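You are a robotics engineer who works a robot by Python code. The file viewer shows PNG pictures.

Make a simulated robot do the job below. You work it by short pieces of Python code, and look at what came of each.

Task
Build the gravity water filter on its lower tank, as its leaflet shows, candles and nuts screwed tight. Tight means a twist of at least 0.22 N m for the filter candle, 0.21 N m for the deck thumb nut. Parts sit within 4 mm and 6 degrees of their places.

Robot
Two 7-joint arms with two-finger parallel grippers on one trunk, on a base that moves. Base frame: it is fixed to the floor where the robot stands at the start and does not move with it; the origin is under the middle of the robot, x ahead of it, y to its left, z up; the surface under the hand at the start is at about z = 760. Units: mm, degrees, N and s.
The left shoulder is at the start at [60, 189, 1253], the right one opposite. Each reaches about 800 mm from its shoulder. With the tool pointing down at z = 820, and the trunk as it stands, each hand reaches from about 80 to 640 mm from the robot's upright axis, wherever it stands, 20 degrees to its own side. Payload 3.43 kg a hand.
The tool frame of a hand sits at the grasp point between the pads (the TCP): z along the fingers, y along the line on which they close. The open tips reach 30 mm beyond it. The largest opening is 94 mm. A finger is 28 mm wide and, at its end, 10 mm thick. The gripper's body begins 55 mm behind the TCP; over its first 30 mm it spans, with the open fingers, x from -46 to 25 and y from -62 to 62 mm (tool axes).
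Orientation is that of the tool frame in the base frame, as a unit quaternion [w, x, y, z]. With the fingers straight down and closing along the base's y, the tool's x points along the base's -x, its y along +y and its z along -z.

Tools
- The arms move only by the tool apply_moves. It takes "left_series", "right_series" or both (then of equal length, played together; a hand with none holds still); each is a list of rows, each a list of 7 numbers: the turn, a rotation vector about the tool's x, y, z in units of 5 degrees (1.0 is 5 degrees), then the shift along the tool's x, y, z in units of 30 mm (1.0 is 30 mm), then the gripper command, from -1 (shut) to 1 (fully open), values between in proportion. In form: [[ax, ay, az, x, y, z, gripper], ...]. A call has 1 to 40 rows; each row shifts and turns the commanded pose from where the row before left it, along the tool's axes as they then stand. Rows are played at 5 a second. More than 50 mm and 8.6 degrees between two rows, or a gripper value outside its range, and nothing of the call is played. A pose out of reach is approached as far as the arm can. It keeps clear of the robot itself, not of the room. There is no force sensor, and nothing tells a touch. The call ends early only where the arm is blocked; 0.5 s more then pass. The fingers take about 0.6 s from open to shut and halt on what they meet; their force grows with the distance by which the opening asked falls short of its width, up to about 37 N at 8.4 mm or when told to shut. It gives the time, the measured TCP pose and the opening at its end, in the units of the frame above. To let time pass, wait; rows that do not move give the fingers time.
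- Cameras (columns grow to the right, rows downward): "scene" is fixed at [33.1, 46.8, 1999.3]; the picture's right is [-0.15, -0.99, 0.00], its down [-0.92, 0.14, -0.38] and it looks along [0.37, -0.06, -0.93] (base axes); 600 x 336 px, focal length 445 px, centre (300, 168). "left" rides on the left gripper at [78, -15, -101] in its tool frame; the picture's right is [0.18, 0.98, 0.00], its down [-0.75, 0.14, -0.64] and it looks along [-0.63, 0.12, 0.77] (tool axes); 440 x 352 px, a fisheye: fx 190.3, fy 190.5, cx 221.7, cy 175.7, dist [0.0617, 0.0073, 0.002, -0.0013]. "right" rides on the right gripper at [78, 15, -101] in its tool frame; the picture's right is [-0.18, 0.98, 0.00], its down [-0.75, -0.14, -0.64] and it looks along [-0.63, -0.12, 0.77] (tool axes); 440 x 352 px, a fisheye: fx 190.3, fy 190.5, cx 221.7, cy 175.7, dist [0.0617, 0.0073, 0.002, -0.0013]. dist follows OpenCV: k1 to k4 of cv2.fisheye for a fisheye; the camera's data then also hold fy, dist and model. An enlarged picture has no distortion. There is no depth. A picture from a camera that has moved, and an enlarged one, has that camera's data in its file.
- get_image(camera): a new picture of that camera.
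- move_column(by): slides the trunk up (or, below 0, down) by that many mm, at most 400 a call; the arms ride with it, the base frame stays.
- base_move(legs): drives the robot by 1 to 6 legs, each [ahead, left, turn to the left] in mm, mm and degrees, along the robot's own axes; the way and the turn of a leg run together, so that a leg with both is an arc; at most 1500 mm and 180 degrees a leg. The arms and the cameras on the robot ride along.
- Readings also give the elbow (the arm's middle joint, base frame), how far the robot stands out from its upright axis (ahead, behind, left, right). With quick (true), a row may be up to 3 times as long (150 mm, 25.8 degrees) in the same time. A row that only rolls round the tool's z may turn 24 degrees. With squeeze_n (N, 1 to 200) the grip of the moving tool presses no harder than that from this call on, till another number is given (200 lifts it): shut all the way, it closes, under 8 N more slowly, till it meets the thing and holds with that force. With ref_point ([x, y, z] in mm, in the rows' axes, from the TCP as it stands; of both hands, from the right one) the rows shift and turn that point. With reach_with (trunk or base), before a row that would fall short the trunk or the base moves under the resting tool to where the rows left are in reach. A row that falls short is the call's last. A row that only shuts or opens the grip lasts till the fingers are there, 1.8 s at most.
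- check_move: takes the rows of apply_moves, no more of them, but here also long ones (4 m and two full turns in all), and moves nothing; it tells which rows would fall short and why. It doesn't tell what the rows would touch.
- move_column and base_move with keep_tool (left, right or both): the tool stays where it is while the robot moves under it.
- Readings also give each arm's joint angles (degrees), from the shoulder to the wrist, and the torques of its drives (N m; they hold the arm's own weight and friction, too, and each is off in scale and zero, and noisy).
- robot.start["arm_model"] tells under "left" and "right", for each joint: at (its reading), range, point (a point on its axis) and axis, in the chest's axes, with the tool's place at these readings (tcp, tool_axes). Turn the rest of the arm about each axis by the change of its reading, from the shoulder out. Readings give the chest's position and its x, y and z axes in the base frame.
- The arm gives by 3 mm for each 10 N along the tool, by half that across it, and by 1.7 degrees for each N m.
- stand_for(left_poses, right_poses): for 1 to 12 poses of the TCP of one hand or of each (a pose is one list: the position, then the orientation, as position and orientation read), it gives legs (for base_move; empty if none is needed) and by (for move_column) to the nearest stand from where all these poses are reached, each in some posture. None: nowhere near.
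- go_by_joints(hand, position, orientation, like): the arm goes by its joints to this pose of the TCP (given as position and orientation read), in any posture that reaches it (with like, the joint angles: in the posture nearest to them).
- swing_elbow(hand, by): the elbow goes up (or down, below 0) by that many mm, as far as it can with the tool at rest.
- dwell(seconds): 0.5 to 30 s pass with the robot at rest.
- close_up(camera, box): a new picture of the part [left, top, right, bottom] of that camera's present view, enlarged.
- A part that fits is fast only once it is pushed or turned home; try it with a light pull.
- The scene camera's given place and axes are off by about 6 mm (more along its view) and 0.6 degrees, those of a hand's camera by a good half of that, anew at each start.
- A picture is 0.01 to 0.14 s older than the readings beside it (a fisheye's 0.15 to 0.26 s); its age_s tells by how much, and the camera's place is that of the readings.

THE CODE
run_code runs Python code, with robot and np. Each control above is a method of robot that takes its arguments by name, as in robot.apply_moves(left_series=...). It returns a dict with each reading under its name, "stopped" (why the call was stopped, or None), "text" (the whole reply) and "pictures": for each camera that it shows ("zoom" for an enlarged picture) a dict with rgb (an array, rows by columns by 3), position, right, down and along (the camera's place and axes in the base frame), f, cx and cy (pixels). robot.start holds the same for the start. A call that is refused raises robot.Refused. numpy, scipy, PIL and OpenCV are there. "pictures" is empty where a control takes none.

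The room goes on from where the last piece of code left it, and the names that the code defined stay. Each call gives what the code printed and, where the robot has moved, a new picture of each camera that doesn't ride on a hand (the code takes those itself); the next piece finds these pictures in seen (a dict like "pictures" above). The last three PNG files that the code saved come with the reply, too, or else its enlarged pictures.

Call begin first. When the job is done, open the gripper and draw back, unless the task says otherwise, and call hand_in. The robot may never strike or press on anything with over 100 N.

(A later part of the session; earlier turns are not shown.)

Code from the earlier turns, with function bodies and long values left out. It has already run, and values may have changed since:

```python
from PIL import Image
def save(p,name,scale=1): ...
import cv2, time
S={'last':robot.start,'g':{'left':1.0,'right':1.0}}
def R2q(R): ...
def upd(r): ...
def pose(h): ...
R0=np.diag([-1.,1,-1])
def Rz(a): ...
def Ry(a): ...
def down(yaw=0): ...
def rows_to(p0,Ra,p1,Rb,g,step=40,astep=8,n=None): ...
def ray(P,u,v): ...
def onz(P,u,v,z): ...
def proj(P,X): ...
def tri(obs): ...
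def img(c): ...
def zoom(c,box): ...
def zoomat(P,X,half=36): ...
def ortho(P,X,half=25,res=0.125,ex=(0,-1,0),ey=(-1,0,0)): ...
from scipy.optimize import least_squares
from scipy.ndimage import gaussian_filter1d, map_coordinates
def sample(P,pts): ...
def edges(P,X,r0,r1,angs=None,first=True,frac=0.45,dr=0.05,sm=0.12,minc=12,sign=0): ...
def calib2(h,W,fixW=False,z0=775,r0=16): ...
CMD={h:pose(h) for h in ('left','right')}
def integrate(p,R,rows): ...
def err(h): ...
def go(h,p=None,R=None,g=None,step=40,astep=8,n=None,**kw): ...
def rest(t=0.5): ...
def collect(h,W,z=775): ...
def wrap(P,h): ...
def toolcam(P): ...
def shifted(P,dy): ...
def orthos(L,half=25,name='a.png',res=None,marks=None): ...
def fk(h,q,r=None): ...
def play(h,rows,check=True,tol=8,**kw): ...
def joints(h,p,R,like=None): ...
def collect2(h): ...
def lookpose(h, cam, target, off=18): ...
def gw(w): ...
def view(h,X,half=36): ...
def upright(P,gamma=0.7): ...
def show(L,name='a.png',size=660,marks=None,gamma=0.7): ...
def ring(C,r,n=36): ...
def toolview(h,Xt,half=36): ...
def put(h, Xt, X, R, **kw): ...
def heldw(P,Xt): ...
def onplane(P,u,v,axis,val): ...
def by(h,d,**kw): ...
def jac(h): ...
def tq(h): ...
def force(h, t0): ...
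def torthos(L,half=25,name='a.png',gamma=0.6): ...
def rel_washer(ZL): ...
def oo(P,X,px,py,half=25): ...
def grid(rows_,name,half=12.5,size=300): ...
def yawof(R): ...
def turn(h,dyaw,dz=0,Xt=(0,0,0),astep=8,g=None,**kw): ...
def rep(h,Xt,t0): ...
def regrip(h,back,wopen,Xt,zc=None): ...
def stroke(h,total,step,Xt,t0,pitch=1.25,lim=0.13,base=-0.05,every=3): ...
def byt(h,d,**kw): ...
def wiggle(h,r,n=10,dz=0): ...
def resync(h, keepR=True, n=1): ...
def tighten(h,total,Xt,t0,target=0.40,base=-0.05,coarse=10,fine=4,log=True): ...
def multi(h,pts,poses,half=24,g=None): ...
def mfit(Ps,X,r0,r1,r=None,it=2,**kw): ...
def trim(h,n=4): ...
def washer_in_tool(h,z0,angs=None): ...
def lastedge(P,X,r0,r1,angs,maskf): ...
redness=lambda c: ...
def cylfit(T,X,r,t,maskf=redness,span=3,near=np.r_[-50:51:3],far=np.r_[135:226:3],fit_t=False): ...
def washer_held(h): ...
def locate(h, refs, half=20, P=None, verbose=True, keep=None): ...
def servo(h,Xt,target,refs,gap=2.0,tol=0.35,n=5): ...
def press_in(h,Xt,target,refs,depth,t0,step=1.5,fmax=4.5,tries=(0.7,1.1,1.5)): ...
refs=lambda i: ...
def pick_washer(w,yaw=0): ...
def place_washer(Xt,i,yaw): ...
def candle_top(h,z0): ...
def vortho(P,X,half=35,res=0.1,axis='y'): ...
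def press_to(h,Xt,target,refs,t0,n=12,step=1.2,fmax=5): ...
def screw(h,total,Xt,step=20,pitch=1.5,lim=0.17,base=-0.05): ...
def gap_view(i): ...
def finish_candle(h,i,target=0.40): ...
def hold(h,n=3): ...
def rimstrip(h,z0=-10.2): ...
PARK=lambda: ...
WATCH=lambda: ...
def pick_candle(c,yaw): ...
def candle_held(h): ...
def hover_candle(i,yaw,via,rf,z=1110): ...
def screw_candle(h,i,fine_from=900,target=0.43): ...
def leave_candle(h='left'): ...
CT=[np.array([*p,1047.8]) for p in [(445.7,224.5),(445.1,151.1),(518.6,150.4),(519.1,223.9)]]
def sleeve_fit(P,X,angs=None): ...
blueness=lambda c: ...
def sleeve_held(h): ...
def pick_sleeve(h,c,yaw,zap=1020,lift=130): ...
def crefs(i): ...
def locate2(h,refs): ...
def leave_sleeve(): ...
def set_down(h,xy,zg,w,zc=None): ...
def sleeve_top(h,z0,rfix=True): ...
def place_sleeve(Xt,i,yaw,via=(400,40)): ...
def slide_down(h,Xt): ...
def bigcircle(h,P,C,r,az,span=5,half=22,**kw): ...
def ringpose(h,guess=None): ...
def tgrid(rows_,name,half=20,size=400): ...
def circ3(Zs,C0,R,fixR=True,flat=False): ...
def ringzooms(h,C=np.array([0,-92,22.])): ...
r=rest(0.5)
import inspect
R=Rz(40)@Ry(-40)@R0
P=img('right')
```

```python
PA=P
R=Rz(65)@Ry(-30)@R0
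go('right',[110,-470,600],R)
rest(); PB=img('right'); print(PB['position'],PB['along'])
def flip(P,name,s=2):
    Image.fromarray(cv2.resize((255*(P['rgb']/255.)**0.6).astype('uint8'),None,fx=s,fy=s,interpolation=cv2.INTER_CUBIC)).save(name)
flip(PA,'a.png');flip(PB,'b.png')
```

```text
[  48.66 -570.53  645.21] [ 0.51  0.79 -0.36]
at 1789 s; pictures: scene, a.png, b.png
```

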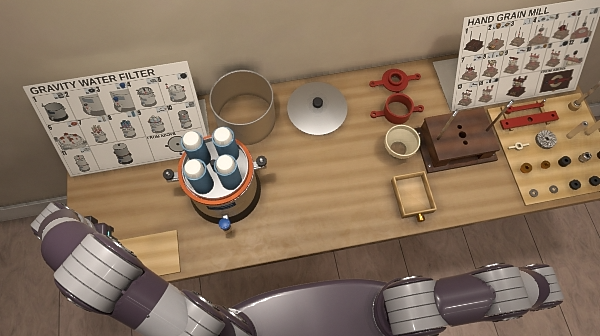

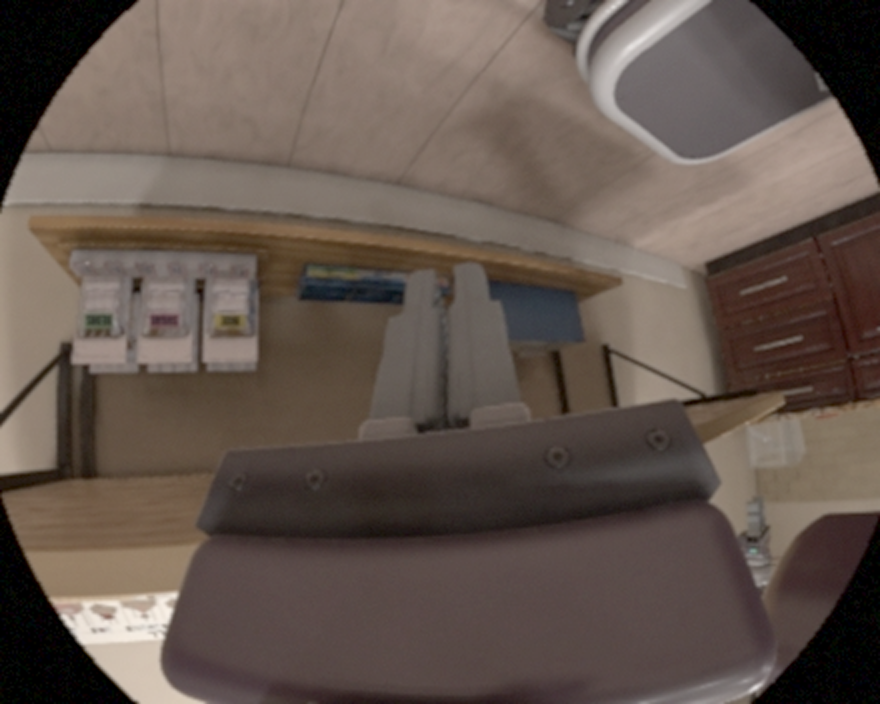

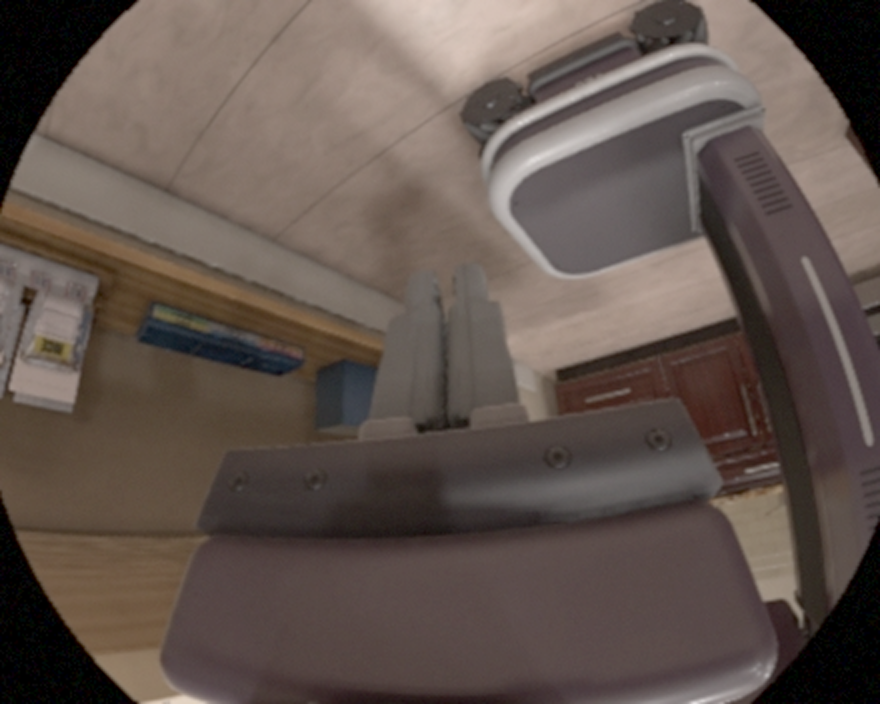

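```python
def onx(P,u,v,x):
    o,d=ray(P,u,v); return o+d*(x-o[0])/d[0]
print('floor line',onz(PA,290/2,163/2,0),onz(PA,550/2,218/2,0))
b=onx(PA,80/2,280/2,830);print('shelf back',b,'front',onz(PA,30/2,226/2,b[2]),onz(PA,620/2,282/2,b[2]))
print('base corners',tri([(PA,615/2,90/2),(PB,510/2,200/2)]),tri([(PA,690/2,158/2),(PB,568/2,275/2)]))
print('wheel',onz(PB,465/2,115/2,30),onz(PB,700/2,20/2,30))
for (u,v) in [(700,150),(730,270),(795,600)]:
    o,d=ray(PB,u/2,v/2); print('column',o+d*(-60-o[1])/d[1])
```

```text
floor line [ 815.77 -464.79    0.  ] [782.45 422.33   0.  ]
shelf back [ 830.   -906.17  335.94] front [ 611.74 -924.14  335.94] [558.13 391.37 335.94]
base corners (array([210.35, -45.61, 154.45]), [1.75, 1.75]) (array([152.85,  -0.64, 323.09]), [0.78, 0.78])
wheel [ 213.9  -170.46   30.  ] [-229.44 -142.83   30.  ]
column [-120.19  -60.    226.1 ]
column [-77.54 -60.   430.15]
column [-60.2  -60.   838.57]
at 1789 s; pictures: none, as the robot has not moved
```

```python
go('right',[90,-540,700],down(0))
go('right',[90,-520,880],down(0))
r=upd(robot.move_column(by=200)); 
for h in ('left','right'): CMD[h]=(CMD[h][0]+np.array([0,0,200.]),CMD[h][1])
print(r['text']); print(err('left'),err('right'))
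```

```text
t: 1795.9
left_position: [300.4, 449.1, 1197.8]
left_orientation: [0.0, -0.001, 1.0, 0.0]
left_gripper_width: 39.9
left_joint angles: [47.3, 8.4, 27.8, 101.0, 0.0, 42.9, -47.2]
left_joint torques: [-0.01, -11.83, -6.28, -4.4, -0.01, 0.1, -0.06]
left_elbow: [156.4, 296.3, 1579.6]
right_position: [90.2, -519.4, 1076.6]
right_orientation: [0.001, 0.0, 1.0, 0.0]
right_gripper_width: 6.1
right_joint angles: [84.8, 33.6, 11.9, 118.6, 0.5, 15.9, -85.3]
right_joint torques: [0.03, -11.68, -7.38, -3.01, -0.03, 0.08, -0.09]
right_elbow: [79.0, -415.4, 1533.5]
trunk travel left (down, up): [-888.0, 102.0]
robot x, y, heading: [-2.9, 3.5, 0.1]
stands out: [354.0, 230.0, 503.0, 569.0]
chest position: [0.1, -0.3, 1313.4]
chest axes: [[1.0, 0.0, -0.0003], [0.0, 1.0, 0.0004], [0.0003, -0.0004, 1.0]]
[ 0.4  -0.9  -2.2  -0.    0.    0.11] [ 0.2   0.6  -3.4   0.   -0.11  0.  ]
at 1796 s; pictures: scene
```

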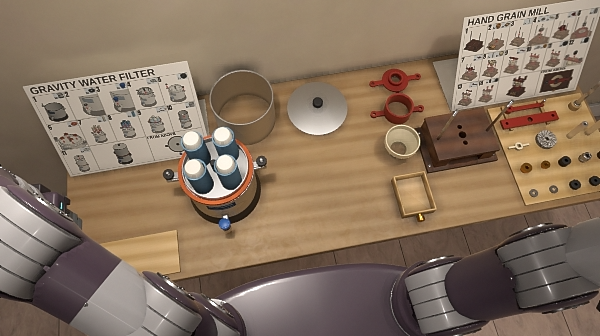

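```python
A=zoom('scene',[195,60,295,150]); B=zoom('scene',[70,100,190,180]); C=zoom('scene',[280,70,355,140])
show([A],'a.png');show([B],'b.png');show([C],'c.png')
```

```text
at 1796 s; pictures: a.png, b.png, c.png
```

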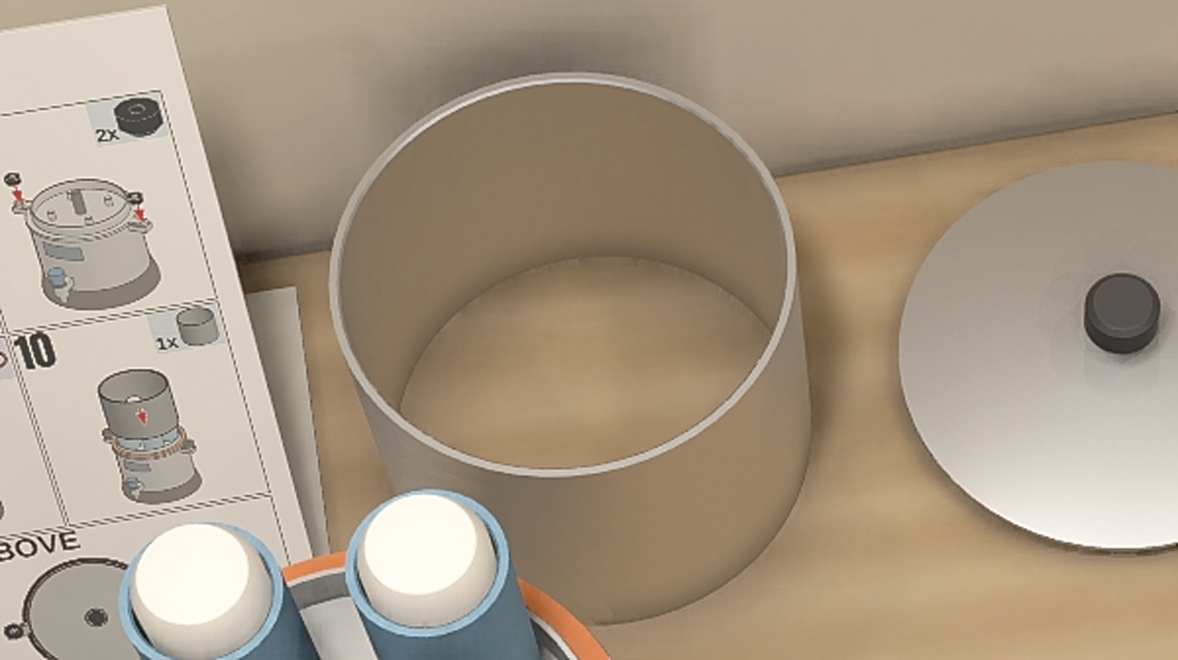

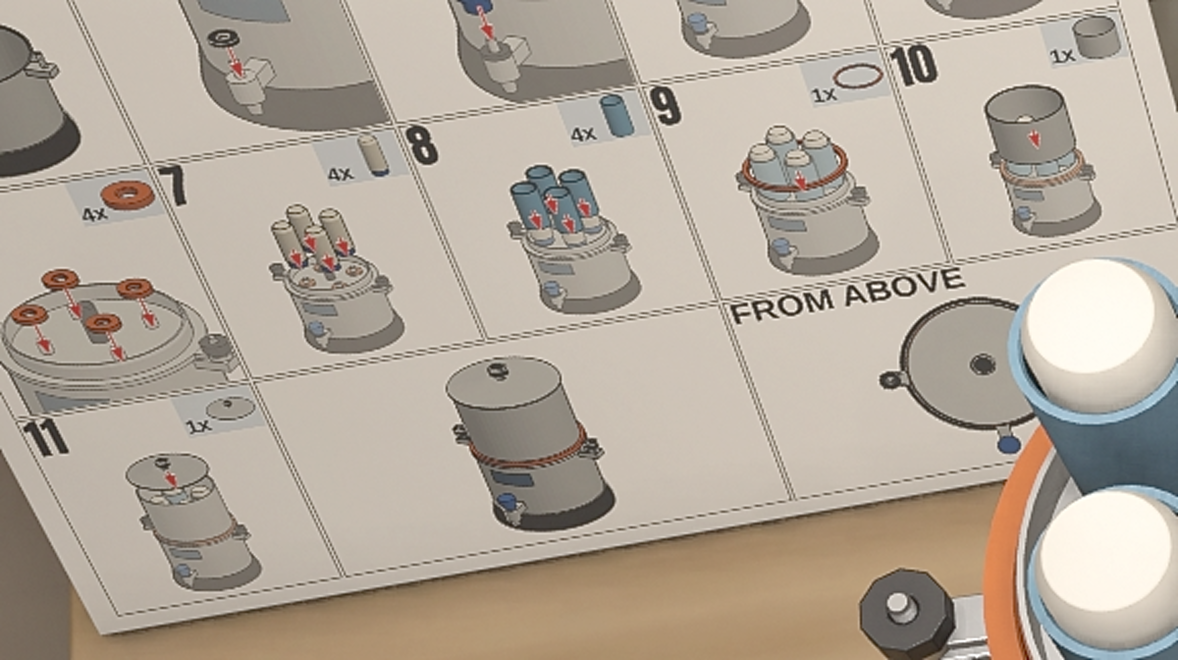

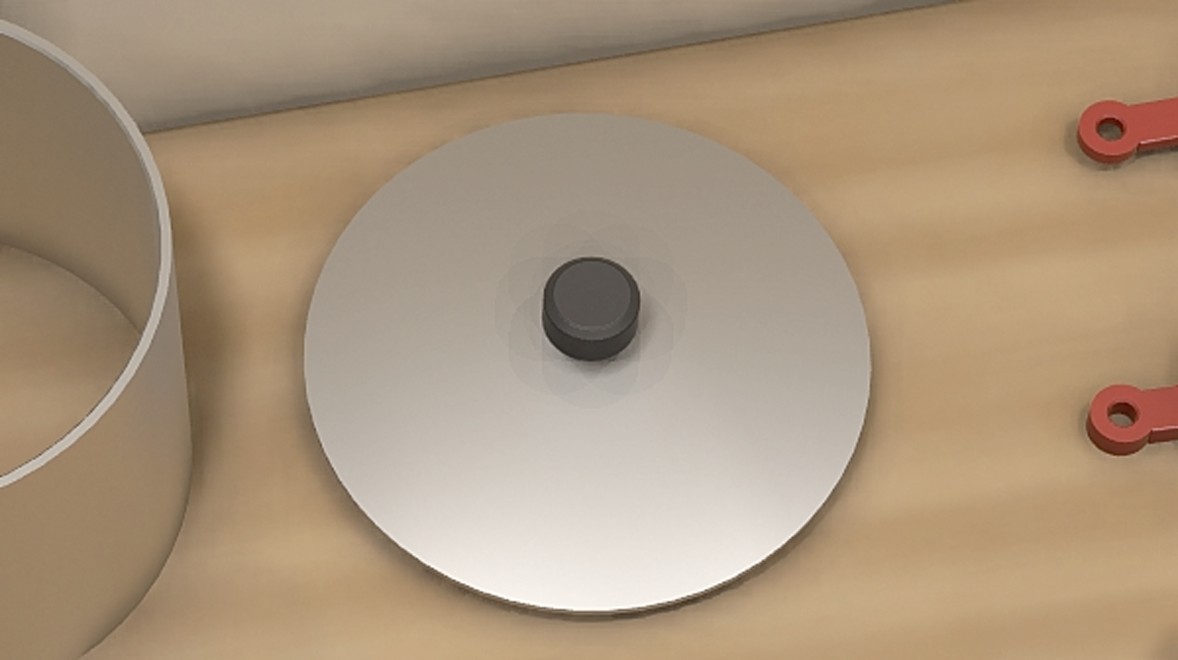

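```python
def PQ(p,yaw): return [float(a) for a in p]+list(R2q(down(yaw)))
L=[PQ((645,38,878),135),PQ((645,38,1000),135)]
print(robot.stand_for(left_poses=L)['text'])
L2=L+[PQ((645,38,1195),135),PQ((482.7,275.6,1195),0),PQ((482.7,275.6,1050),0)]
print(robot.stand_for(left_poses=L2)['text'])
print(robot.stand_for(left_poses=L2[3:])['text'])
Rr=[PQ((715.7,-122.9,810),0),PQ((715.7,-122.9,900),0)]
print(robot.stand_for(right_poses=Rr)['text'])
print(robot.stand_for(left_poses=Rr)['text'])
print(robot.stand_for(right_poses=Rr+[PQ((482.7,187,1170),0),PQ((482.7,187,1110),0)])['text'])
print([j['range'] for j in robot.start['arm_model']['left']['joints']] if 'joints' in robot.start['arm_model']['left'] else robot.start['arm_model']['left'])
```

```text
legs: [[150.0, -75.0, 0.0]]
by: -100.0
legs: [[225.0, 0.0, 0.0]]
by: 0.0
legs: []
by: 0.0
legs: [[225.0, 75.0, 0.0]]
by: -100.0
legs: [[225.0, -150.0, 0.0]]
by: -200.0
legs: [[225.0, 75.0, 0.0]]
by: -100.0
{'at': [71.58, 18.1, 25.38, 104.49, -0.02, 32.0, -71.56], 'range': [[-129.0, 129.0], [-18.0, 155.0], [-26.0, 95.0], [2.0, 147.0], [-164.0, 164.0], [-115.0, 55.0], [-172.0, 172.0]], 'point': [[59.5, 186.9, -99.3], [59.4, 186.8, 0.7], [75.0, 233.3, 151.7], [117.4, 360.7, 243.3], [141.2, 432.2, 188.4], [172.1, 525.0, 32.7], [172.1, 525.2, -37.3]], 'axis': [[-0.0004, -0.0016, 1.0], [-0.9488, 0.316, 0.0001], [-0.9488, 0.316, 0.0001], [-0.9488, 0.316, 0.0001], [-0.168, -0.5046, 0.8469], [-0.9486, 0.3163, 0.0003], [-0.0004, -0.0023, 1.0]], 'slides': [False, False, False, False, False, False, False], 'tcp': [172.2, 525.5, -172.3], 'tool_axes': [[-1.0, 0.0, -0.0004], [0.0, 1.0, 0.0023], [0.0004, 0.0023, -1.0]]}
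at 1796 s; pictures: scene
```

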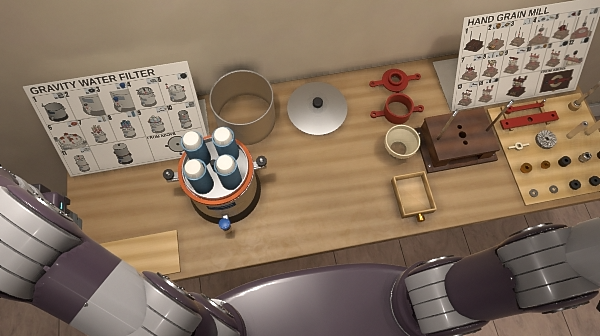

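```python
for h in ('left','right'): resync(h)
go('right',[120,-500,1000],Rz(80)@Ry(-45)@R0)
rest(); PC=img('right'); print(PC['position'],PC['along']); flip(PC,'a.png')
```

```text
Traceback (most recent call last):
  File "code137", line 2, in <module>
    go('right',[120,-500,1000],Rz(80)@Ry(-45)@R0)
    ~~^^^^^^^^^^^^^^^^^^^^^^^^^^^^^^^^^^^^^^^^^^^
  File "code13", line 25, in go
    return play(h,rows_to(p0,Ra,p,R,g,step,astep,n),**kw)
  File "code20", line 17, in play
    if 'would fall short' in c['text']: raise RuntimeError('not played: '+c['text'])
                                        ^^^^^^^^^^^^^^^^^^^^^^^^^^^^^^^^^^^^^^^^^^^^
RuntimeError: not played: right hand would fall short: row 10, 11, 12 (row 10: joint 6 at its end (1 is at the shoulder); short by 6.0 mm and 7.0 degrees; no clear posture reaches the last pose from here; it does with the base -100.0 mm ahead and 0.0 to the left; it does with the tool turned by [-2.0, -10.0, -11.0] degrees about the base axes; with reach_with the robot looks for a place from which the rows are in reach)
at 1796 s; pictures: scene
```

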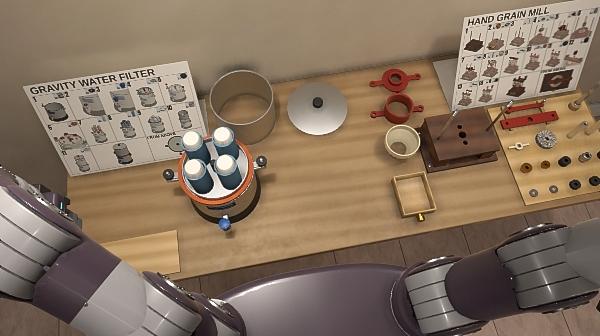

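```python
go('right',[120,-480,1000],Rz(80)@Ry(-25)@R0)
rest(); PC=img('right'); print(PC['position'],PC['along']); flip(PC,'a.png')
```

```text
[  88.3  -588.81 1057.29] [ 0.28  0.86 -0.43]
at 1800 s; pictures: scene, a.png
```

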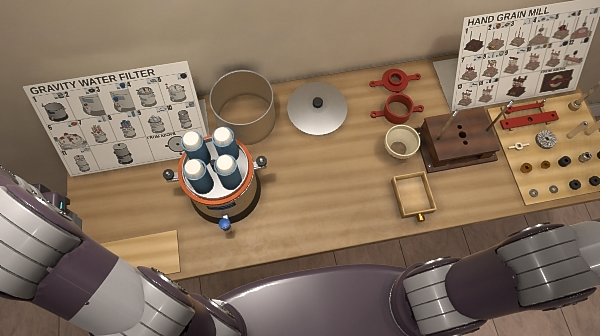

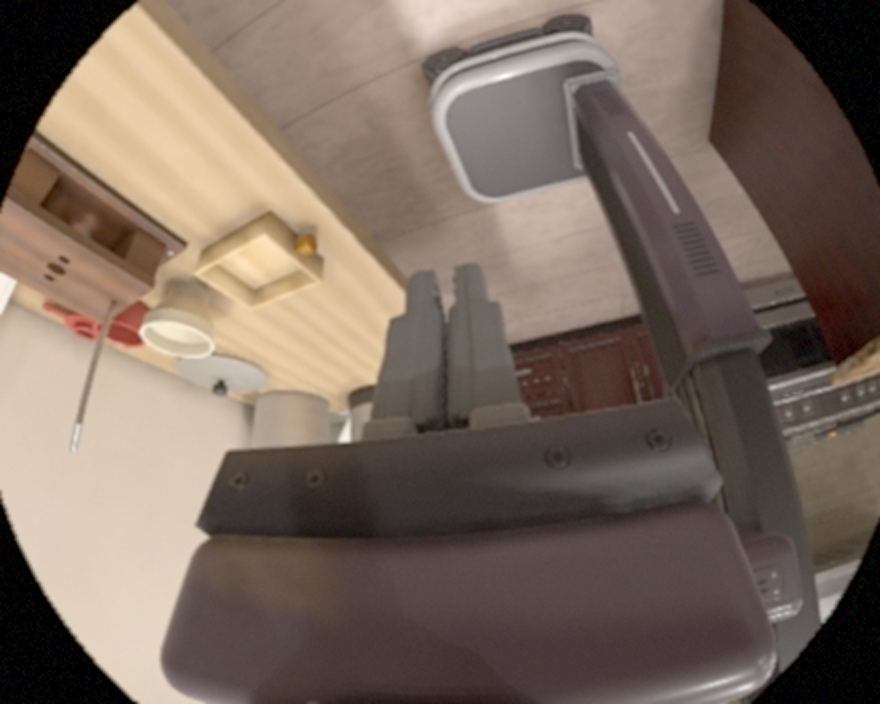

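```python
for (u,v) in [(760,540),(560,415)]:
    o,d=ray(PC,u/2,v/2); print('torso',o+d*(-60-o[1])/d[1])
go('right',[110,-450,1120],down(0))
r=upd(robot.base_move(legs=[[210,0,0]])); print(r['text'])
rest()
for h in ('left','right'): CMD[h]=pose(h)
```

```text
torso [-135.09  -60.   1144.05]
torso [ 97.27 -60.   926.96]
t: 1804.3
left_position: [508.6, 450.5, 1198.9]
left_orientation: [-0.002, -0.003, 1.0, 0.0]
left_gripper_width: 39.9
left_joint angles: [47.3, 13.2, 15.7, 107.7, 0.0, 43.4, -47.2]
left_joint torques: [0.12, -11.81, -5.76, -4.29, -0.04, 0.07, -0.02]
left_elbow: [363.8, 294.1, 1576.4]
right_position: [319.1, -448.7, 1118.7]
right_orientation: [0.002, -0.001, 1.0, -0.002]
right_gripper_width: 6.1
right_joint angles: [79.7, 0.9, 37.8, 118.6, 0.8, 22.4, -80.4]
right_joint torques: [0.23, -7.15, -7.48, -3.69, -0.13, 0.07, -0.04]
right_elbow: [292.7, -316.4, 1562.1]
trunk travel left (down, up): [-873.0, 117.0]
robot x, y, heading: [210.0, 1.7, 0.3]
stands out: [356.0, 233.0, 504.0, 498.0]
chest position: [210.1, -0.2, 1299.9]
chest axes: [[1.0, 0.0033, -0.0017], [-0.0033, 1.0, 0.0], [0.0017, 0.0, 1.0]]
at 1805 s; pictures: scene
```

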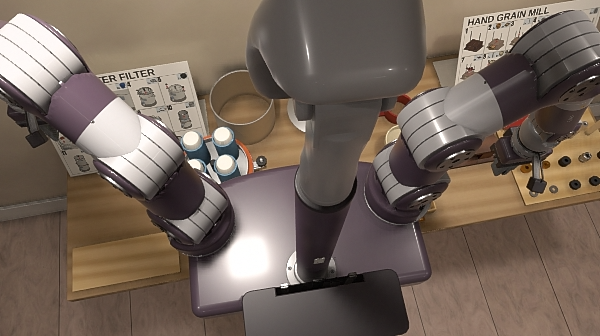

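```python
go('left',[560,230,1210],down(0),g=1)
rest(); Q=locate2('left',[(c,17.9) for c in CT]); print(Q['n'],Q['dl'],Q['tcp'])
flip(Q,'a.png')
UT=np.array([708,101,898.])
Z=zoomat(Q,UT,55); show([Z],'b.png',marks=[ring(UT,90),ring([708,101,759.3],87)])
```

```text
2 [ 0.07 -0.19  0.05] [ 558.18  231.68 1209.17]
at 1807 s; pictures: scene, a.png, b.png
```

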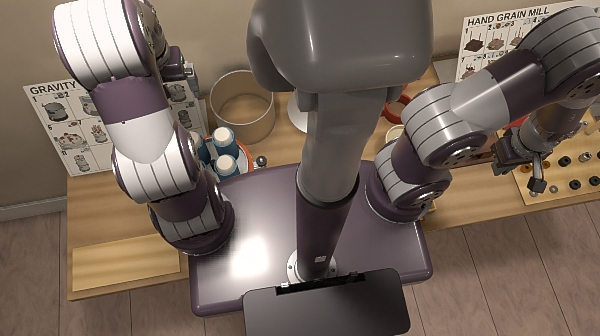

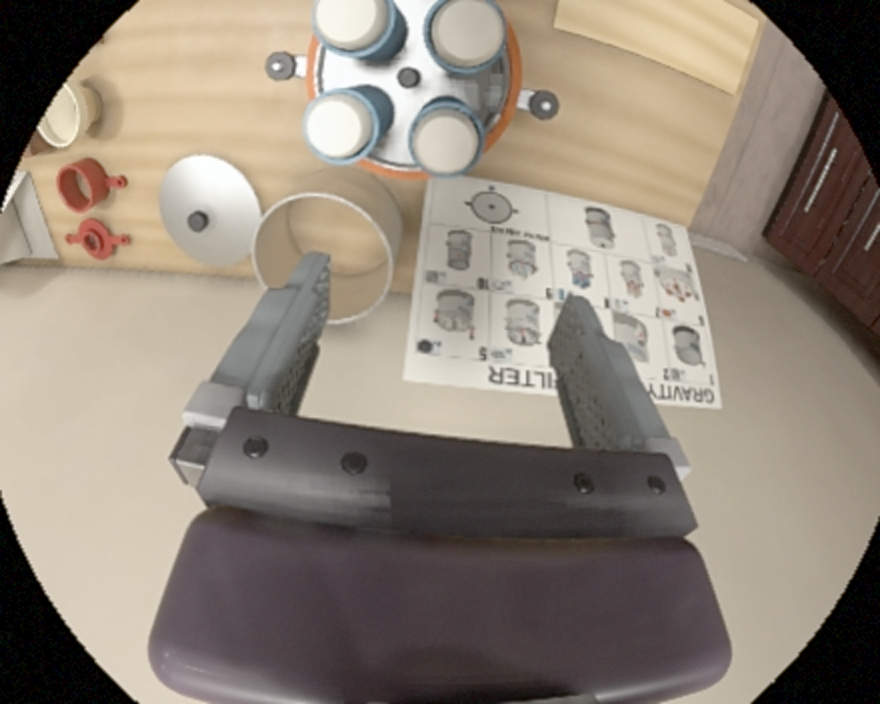

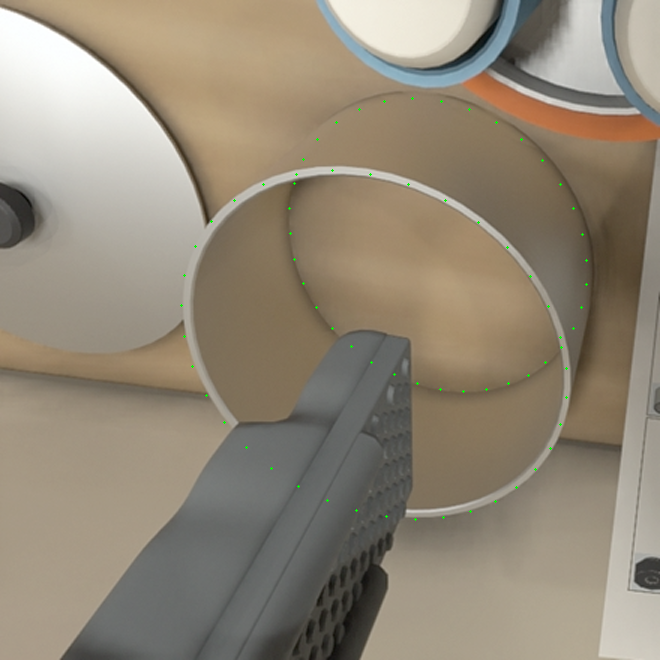

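```python
Z1=Z
go('left',[640,60,1150],down(0))
rest(); P=img('left'); Z2=zoomat(P,UT,70)
go('left',[645,38,1080],down(90))
rest(); P=img('left'); Z3=zoomat(P,UT,90)
print(S['last']['left_joint angles'])
show([Z2,Z3],'a.png',marks=[ring(UT,90),ring([708,101,759.3],87)]); flip(P,'b.png')
```

```text
[-21.8, 34.4, 22.1, 93.9, -0.1, 29.7, 111.6]
at 1813 s; pictures: scene, a.png, b.png
```

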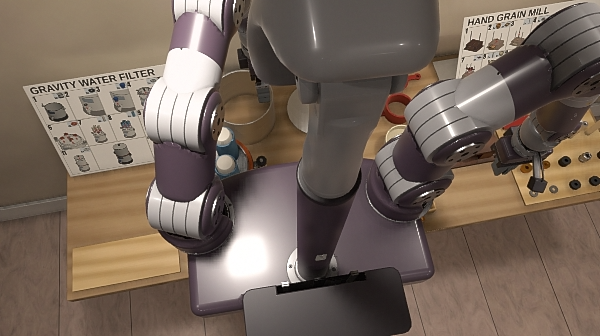

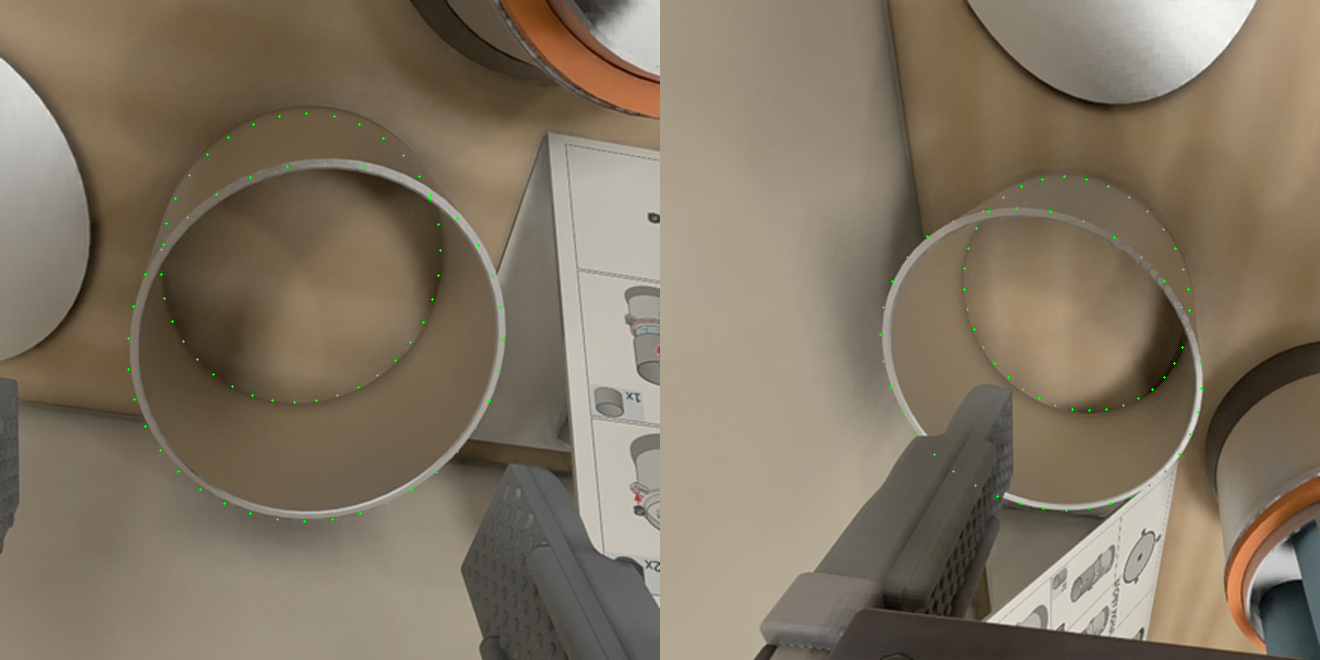

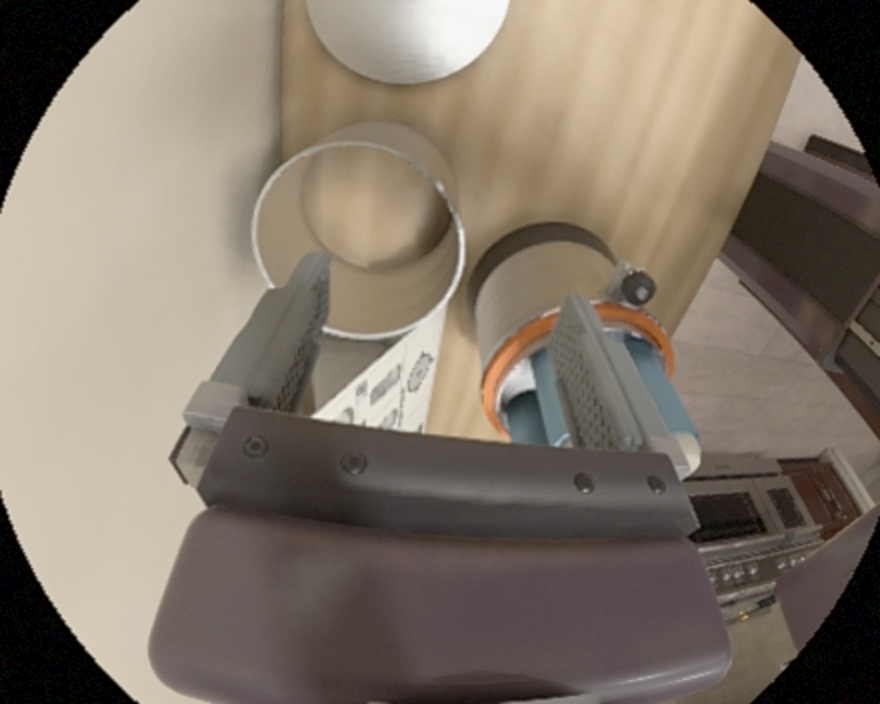

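```python
def axes_of(n):
    n=np.array(n,float); n/=np.linalg.norm(n); e1=np.cross([0,1,0],n); e1/=np.linalg.norm(e1); return e1,np.cross(n,e1),n
def ridge(P,C,R,n=(0,0,1),w=3.0,span=7,angs=None,minc=10):
    e1,e2,n=axes_of(n); angs=np.arange(0,360,3) if angs is None else np.asarray(angs); a=np.radians(angs)
    rs=np.arange(R-span-w,R+span+w,0.1); D=np.cos(a)[:,None]*e1+np.sin(a)[:,None]*e2
    pts=np.array(C,float)+D[:,None,:]*rs[None,:,None]; col,ok=sample(P,pts); f=col[...,2].astype(float)
    g=gaussian_filter1d(f,3,axis=1,order=1,mode='nearest')/0.1; k=int(round(w/0.1/2)); out=[]
    for i in range(len(a)):
        if not ok[i].all(): continue
        s=np.minimum(g[i,:-2*k],-g[i,2*k:]); j=np.argmax(s)
        if s[j]<minc: continue
        lo=max(0,j-8); j0=lo+np.argmax(g[i,lo:j+9]); j1=lo+2*k+np.argmin(g[i,lo+2*k:j+2*k+9])
        out.append(np.r_[proj(P,(pts[i,j0]+pts[i,j1])/2)[0],rs[j1]-rs[j0],angs[i]])
    return np.array(out)
def rays(Z,uv):
    return ((uv[:,0]-Z['cx'])/Z['f'])[:,None]*Z['right']+((uv[:,1]-Z['cy'])/Z['f'])[:,None]*Z['down']+Z['along']
def fitrim(U,C0,R0_,fixR=False,flat=True,n0=(0,0,1)):
    e1,e2,n0=axes_of(n0)
    def res(x):
        n=n0+x[3]*e1+x[4]*e2; n/=np.linalg.norm(n); out=[]
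        for Z,uv in U:
            d=rays(Z,uv); p=Z['position']+d*(((x[:3]-Z['position'])@n)/(d@n))[:,None]; out.append(np.linalg.norm(p-x[:3],axis=1)-x[5])
        if flat: out.append(x[3:5]*1e4)
        if fixR: out.append((x[5:6]-R0_)*100)
        return np.concatenate(out)
    s=least_squares(res,np.r_[C0,0,0,R0_],loss='soft_l1',f_scale=0.5); s=least_squares(res,s.x,loss='cauchy',f_scale=0.3)
    n=n0+s.x[3]*e1+s.x[4]*e2
    return s.x[:3],n/np.linalg.norm(n),s.x[5],float((np.abs(s.fun)<0.5).mean()),len(s.fun)
U=[(Z,ridge(Z,UT,88.5)) for Z in (Z1,Z2,Z3)]
for Z,u in U: print(len(u),np.median(u[:,2]),fitrim([(Z,u)],UT,88.5,fixR=True))
print(fitrim(U,UT,88.5))
```

```text
92 3.099999999999824 (array([705.73, 102.53, 898.49]), array([0., 0., 1.]), np.float64(88.49999755595846), 0.8947368421052632, 95)
114 3.199999999999818 (array([706.65, 102.17, 896.08]), array([0., 0., 1.]), np.float64(88.49999607349267), 0.7521367521367521, 117)
99 3.2999999999998124 (array([707.5 , 101.08, 896.51]), array([0., 0., 1.]), np.float64(88.49999646639426), 0.9117647058823529, 102)
(array([707.51, 101.99, 894.88]), array([0., 0., 1.]), np.float64(88.94229563920372), 0.7263843648208469, 307)
at 1813 s; pictures: none, as the robot has not moved
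```

```python
UT=np.array([707.3,101.7,896.]); RM=88.7
G=UT+RM*np.array([np.cos(np.radians(225)),np.sin(np.radians(225)),0])
go('left',[G[0],G[1],1000],down(135),g=gw(36))
go('left',[G[0],G[1],945],step=20)
rest(); P=img('left'); print(S['last']['left_joint angles'],S['last']['left_elbow'],err('left'))
Z4=zoomat(P,UT+[-20,-20,0],110)
u=ridge(Z4,UT,88.7); print(len(u),fitrim([(Z4,u)],UT,88.7,fixR=True))
U.append((Z4,u)); print(fitrim(U,UT,88.5))
show([Z4],'a.png',marks=[ring(UT,88.7)]); flip(P,'b.png')
```

```text
[-21.6, 53.8, 26.9, 82.1, -0.1, 17.2, 156.5] [536.6, 84.2, 1398.8] [-0.48  2.02  1.7   0.15  0.06 -0.03]
83 (array([708.32, 100.2 , 894.84]), array([0., 0., 1.]), np.float64(88.69999520328507), 0.5581395348837209, 86)
(array([707.87, 102.02, 893.95]), array([0., 0., 1.]), np.float64(89.02402643018357), 0.5384615384615384, 390)
at 1817 s; pictures: scene, a.png, b.png
```

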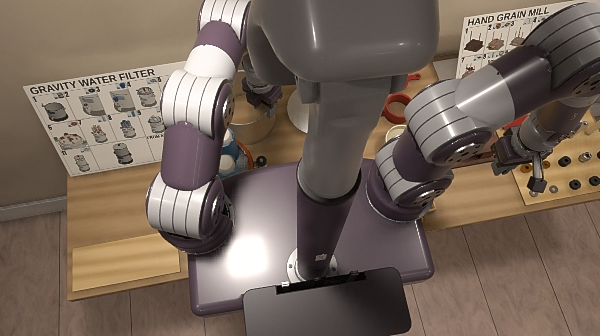

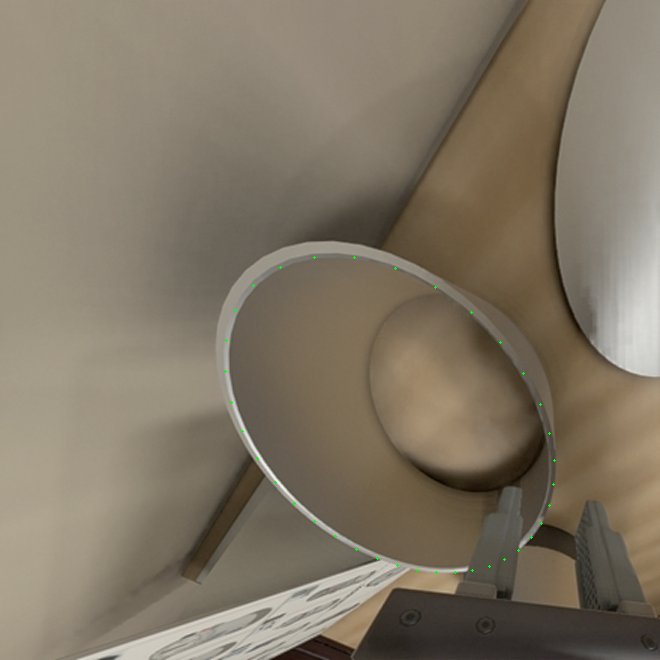

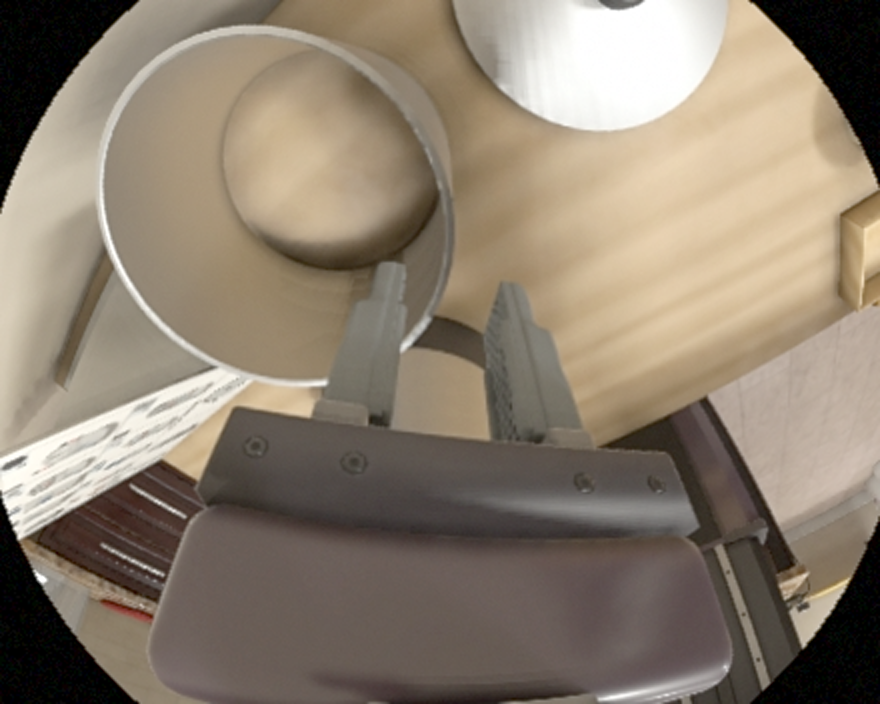

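```python
def outer(P,C,R,span=4,angs=None,minc=8):
    E=edges(P,C,R+span,R-span,angs=np.arange(0,360,3) if angs is None else angs,frac=0.5,minc=minc,sm=0.25)
    return proj(P,E)
UO=[(Z,outer(Z,np.array([707.5,101.5,895.5]),90.3)) for Z in (Z1,Z2,Z3,Z4)]
for Z,u in UO: print(len(u),fitrim([(Z,u)],UT,90.3,fixR=True))
f=fitrim(UO,UT,90.3); print(f)
im,_=ortho(Z4,f[0],110,0.3); Image.fromarray(im).save('a.png')
```

```text
102 (array([706.24, 102.32, 897.97]), array([-0., -0.,  1.]), np.float64(90.29999793394289), 0.8761904761904762, 105)
120 (array([706.76, 101.96, 896.46]), array([ 0., -0.,  1.]), np.float64(90.29999743558469), 0.8861788617886179, 123)
108 (array([707.63, 101.37, 896.7 ]), array([ 0., -0.,  1.]), np.float64(90.2999965136314), 0.8288288288288288, 111)
111 (array([709.59, 101.03, 895.86]), array([0., 0., 1.]), np.float64(90.29999542919494), 0.6929824561403509, 114)
(array([707.64, 101.97, 895.27]), array([-0., -0.,  1.]), np.float64(90.71476215228077), 0.600451467268623, 443)
at 1817 s; pictures: a.png
```

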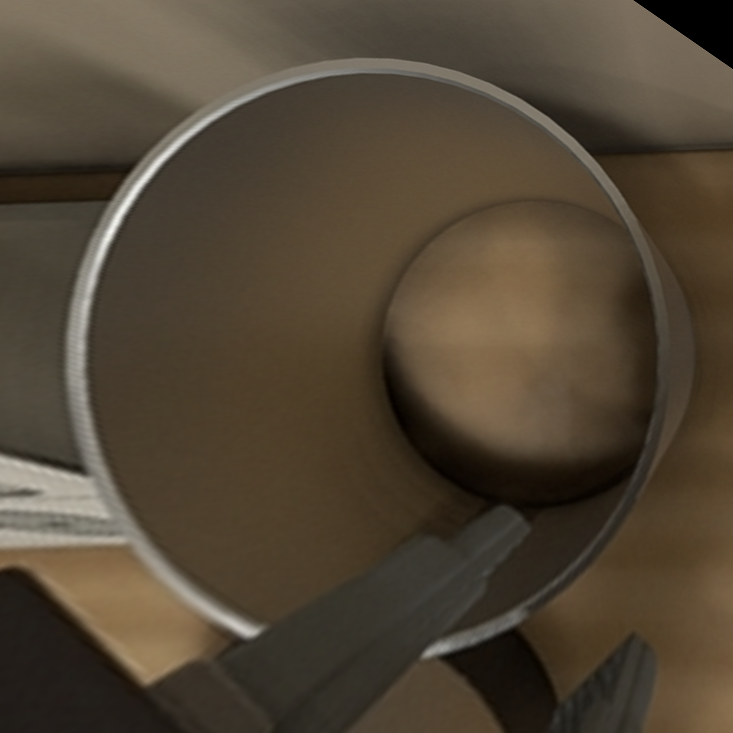

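```python
resync('left')
G=np.array([709.3,101.0,896.])+88*np.array([np.cos(np.radians(225)),np.sin(np.radians(225)),0])
go('left',[G[0],G[1],935],step=15)
t0=tq('left')
go('left',[G[0],G[1],876],step=15)
rest(); print(err('left'),force('left',t0)); P=img('left'); flip(P,'a.png')
Z=toolview('left',[20,0,-20],40); show([Z],'b.png',marks=[heldw(P,[[0,0,-20]][0])[None],np.array([heldw(P,[x,0,-20]) for x in (10,20,30)])])
```

```text
[ 0.33 -0.27 -0.6   0.15  0.06 -0.03] [ 0.16  0.19 -0.03]
at 1819 s; pictures: scene, a.png, b.png
```

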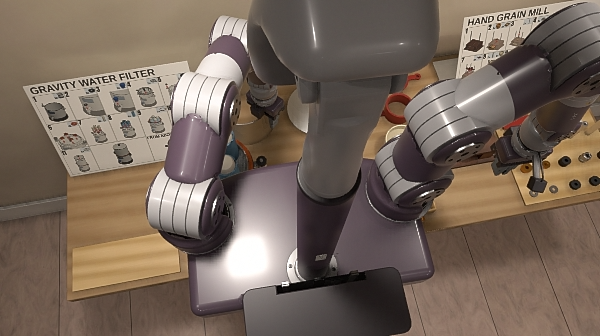

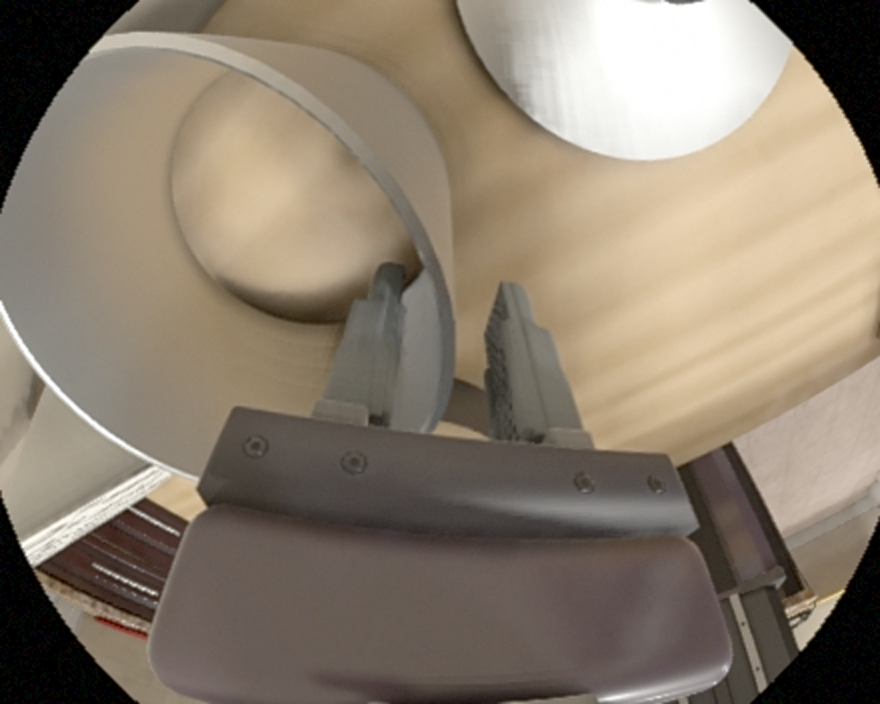

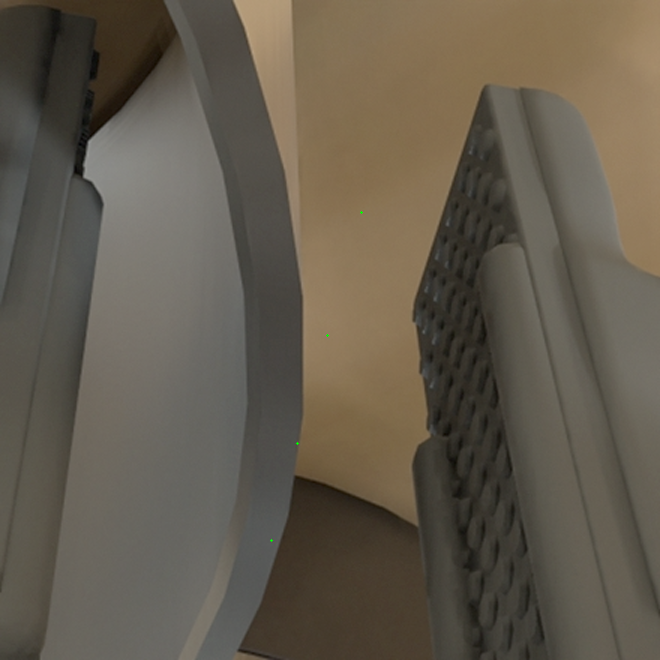

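```python
go('left',g=gw(14),n=2,squeeze_n=200)
r=go('left',g=-1,n=1); rest(); print(S['last']['left_gripper_width'],err('left'),force('left',t0))
PG=img('left'); ZG=zoom('left',[0,0,250,250]); tg=tq('left')
by('left',[0,0,15],step=5); rest(1.0)
print(S['last']['left_gripper_width'],err('left'),force('left',t0),tq('left')-t0)
PL=img('left'); ZL=zoom('left',[0,0,250,250]); show([ZG,ZL],'a.png'); flip(PL,'b.png')
```

```text
7.6 [-0.07 -1.77  0.2   0.3   0.12  0.08] [-0.02  1.1  -0.65]
7.7 [ 0.83 -2.57 -0.1   0.21 -0.09 -0.03] [-0.17  0.49 -4.56] [-0.17 -2.16 -1.06 -0.84 -0.09 -0.07  0.07]
at 1823 s; pictures: scene, a.png, b.png
```

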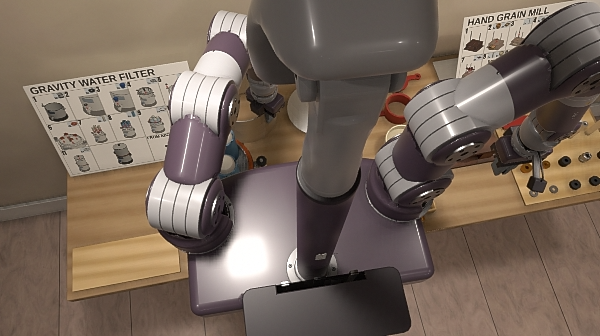

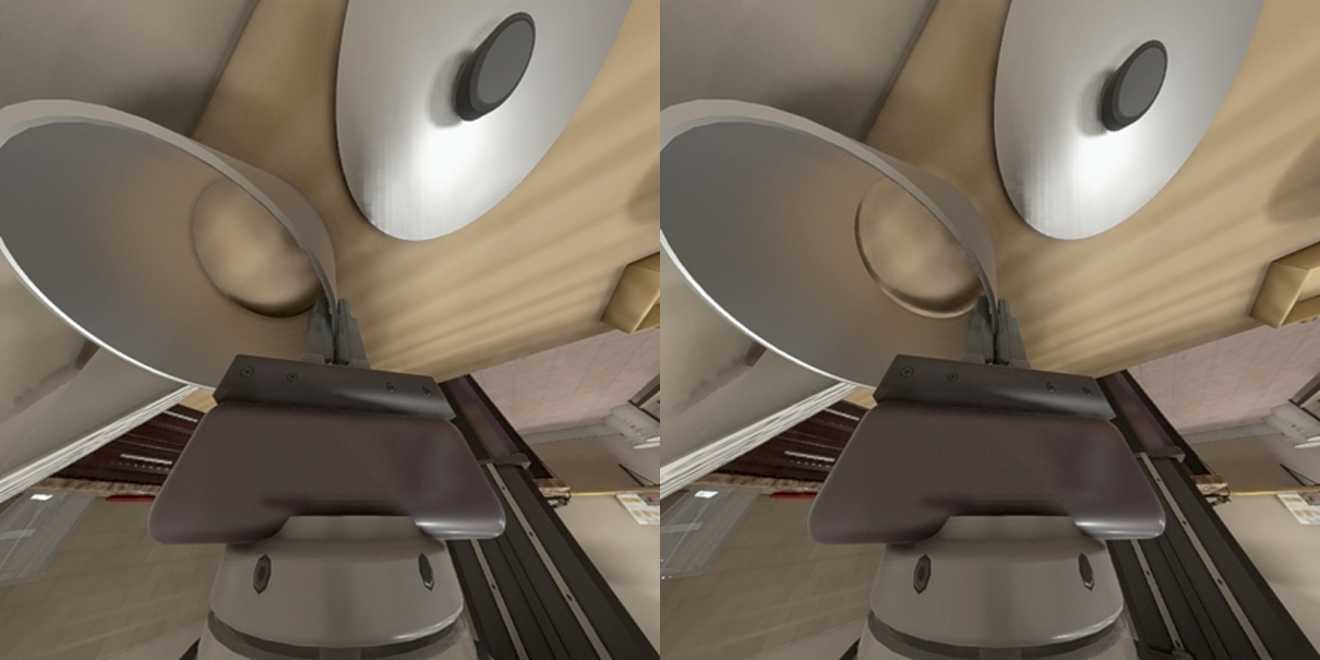

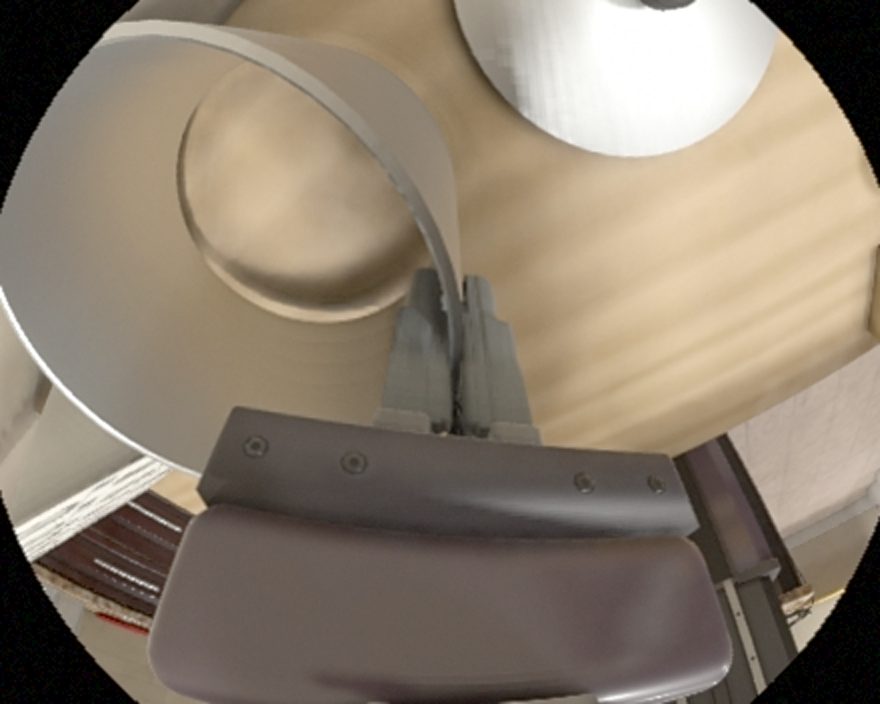

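```python
resync('left')
go('left',[645,30,1050],step=20)
go('left',[630,20,1205],step=20)
rest(); print(S['last']['left_joint angles'],S['last']['chest position'],S['last']['left_gripper_width'],err('left'))
PL2=img('left'); ZL2=zoom('left',[0,0,250,250]); show([ZL,ZL2],'a.png')
```

```text
[-25.0, 20.0, 17.1, 96.6, -0.1, 46.3, 160.0] [209.0, -0.9, 1314.6] 7.6 [-0.8   0.6  -3.2   0.21 -0.09 -0.03]
at 1828 s; pictures: scene, a.png
```

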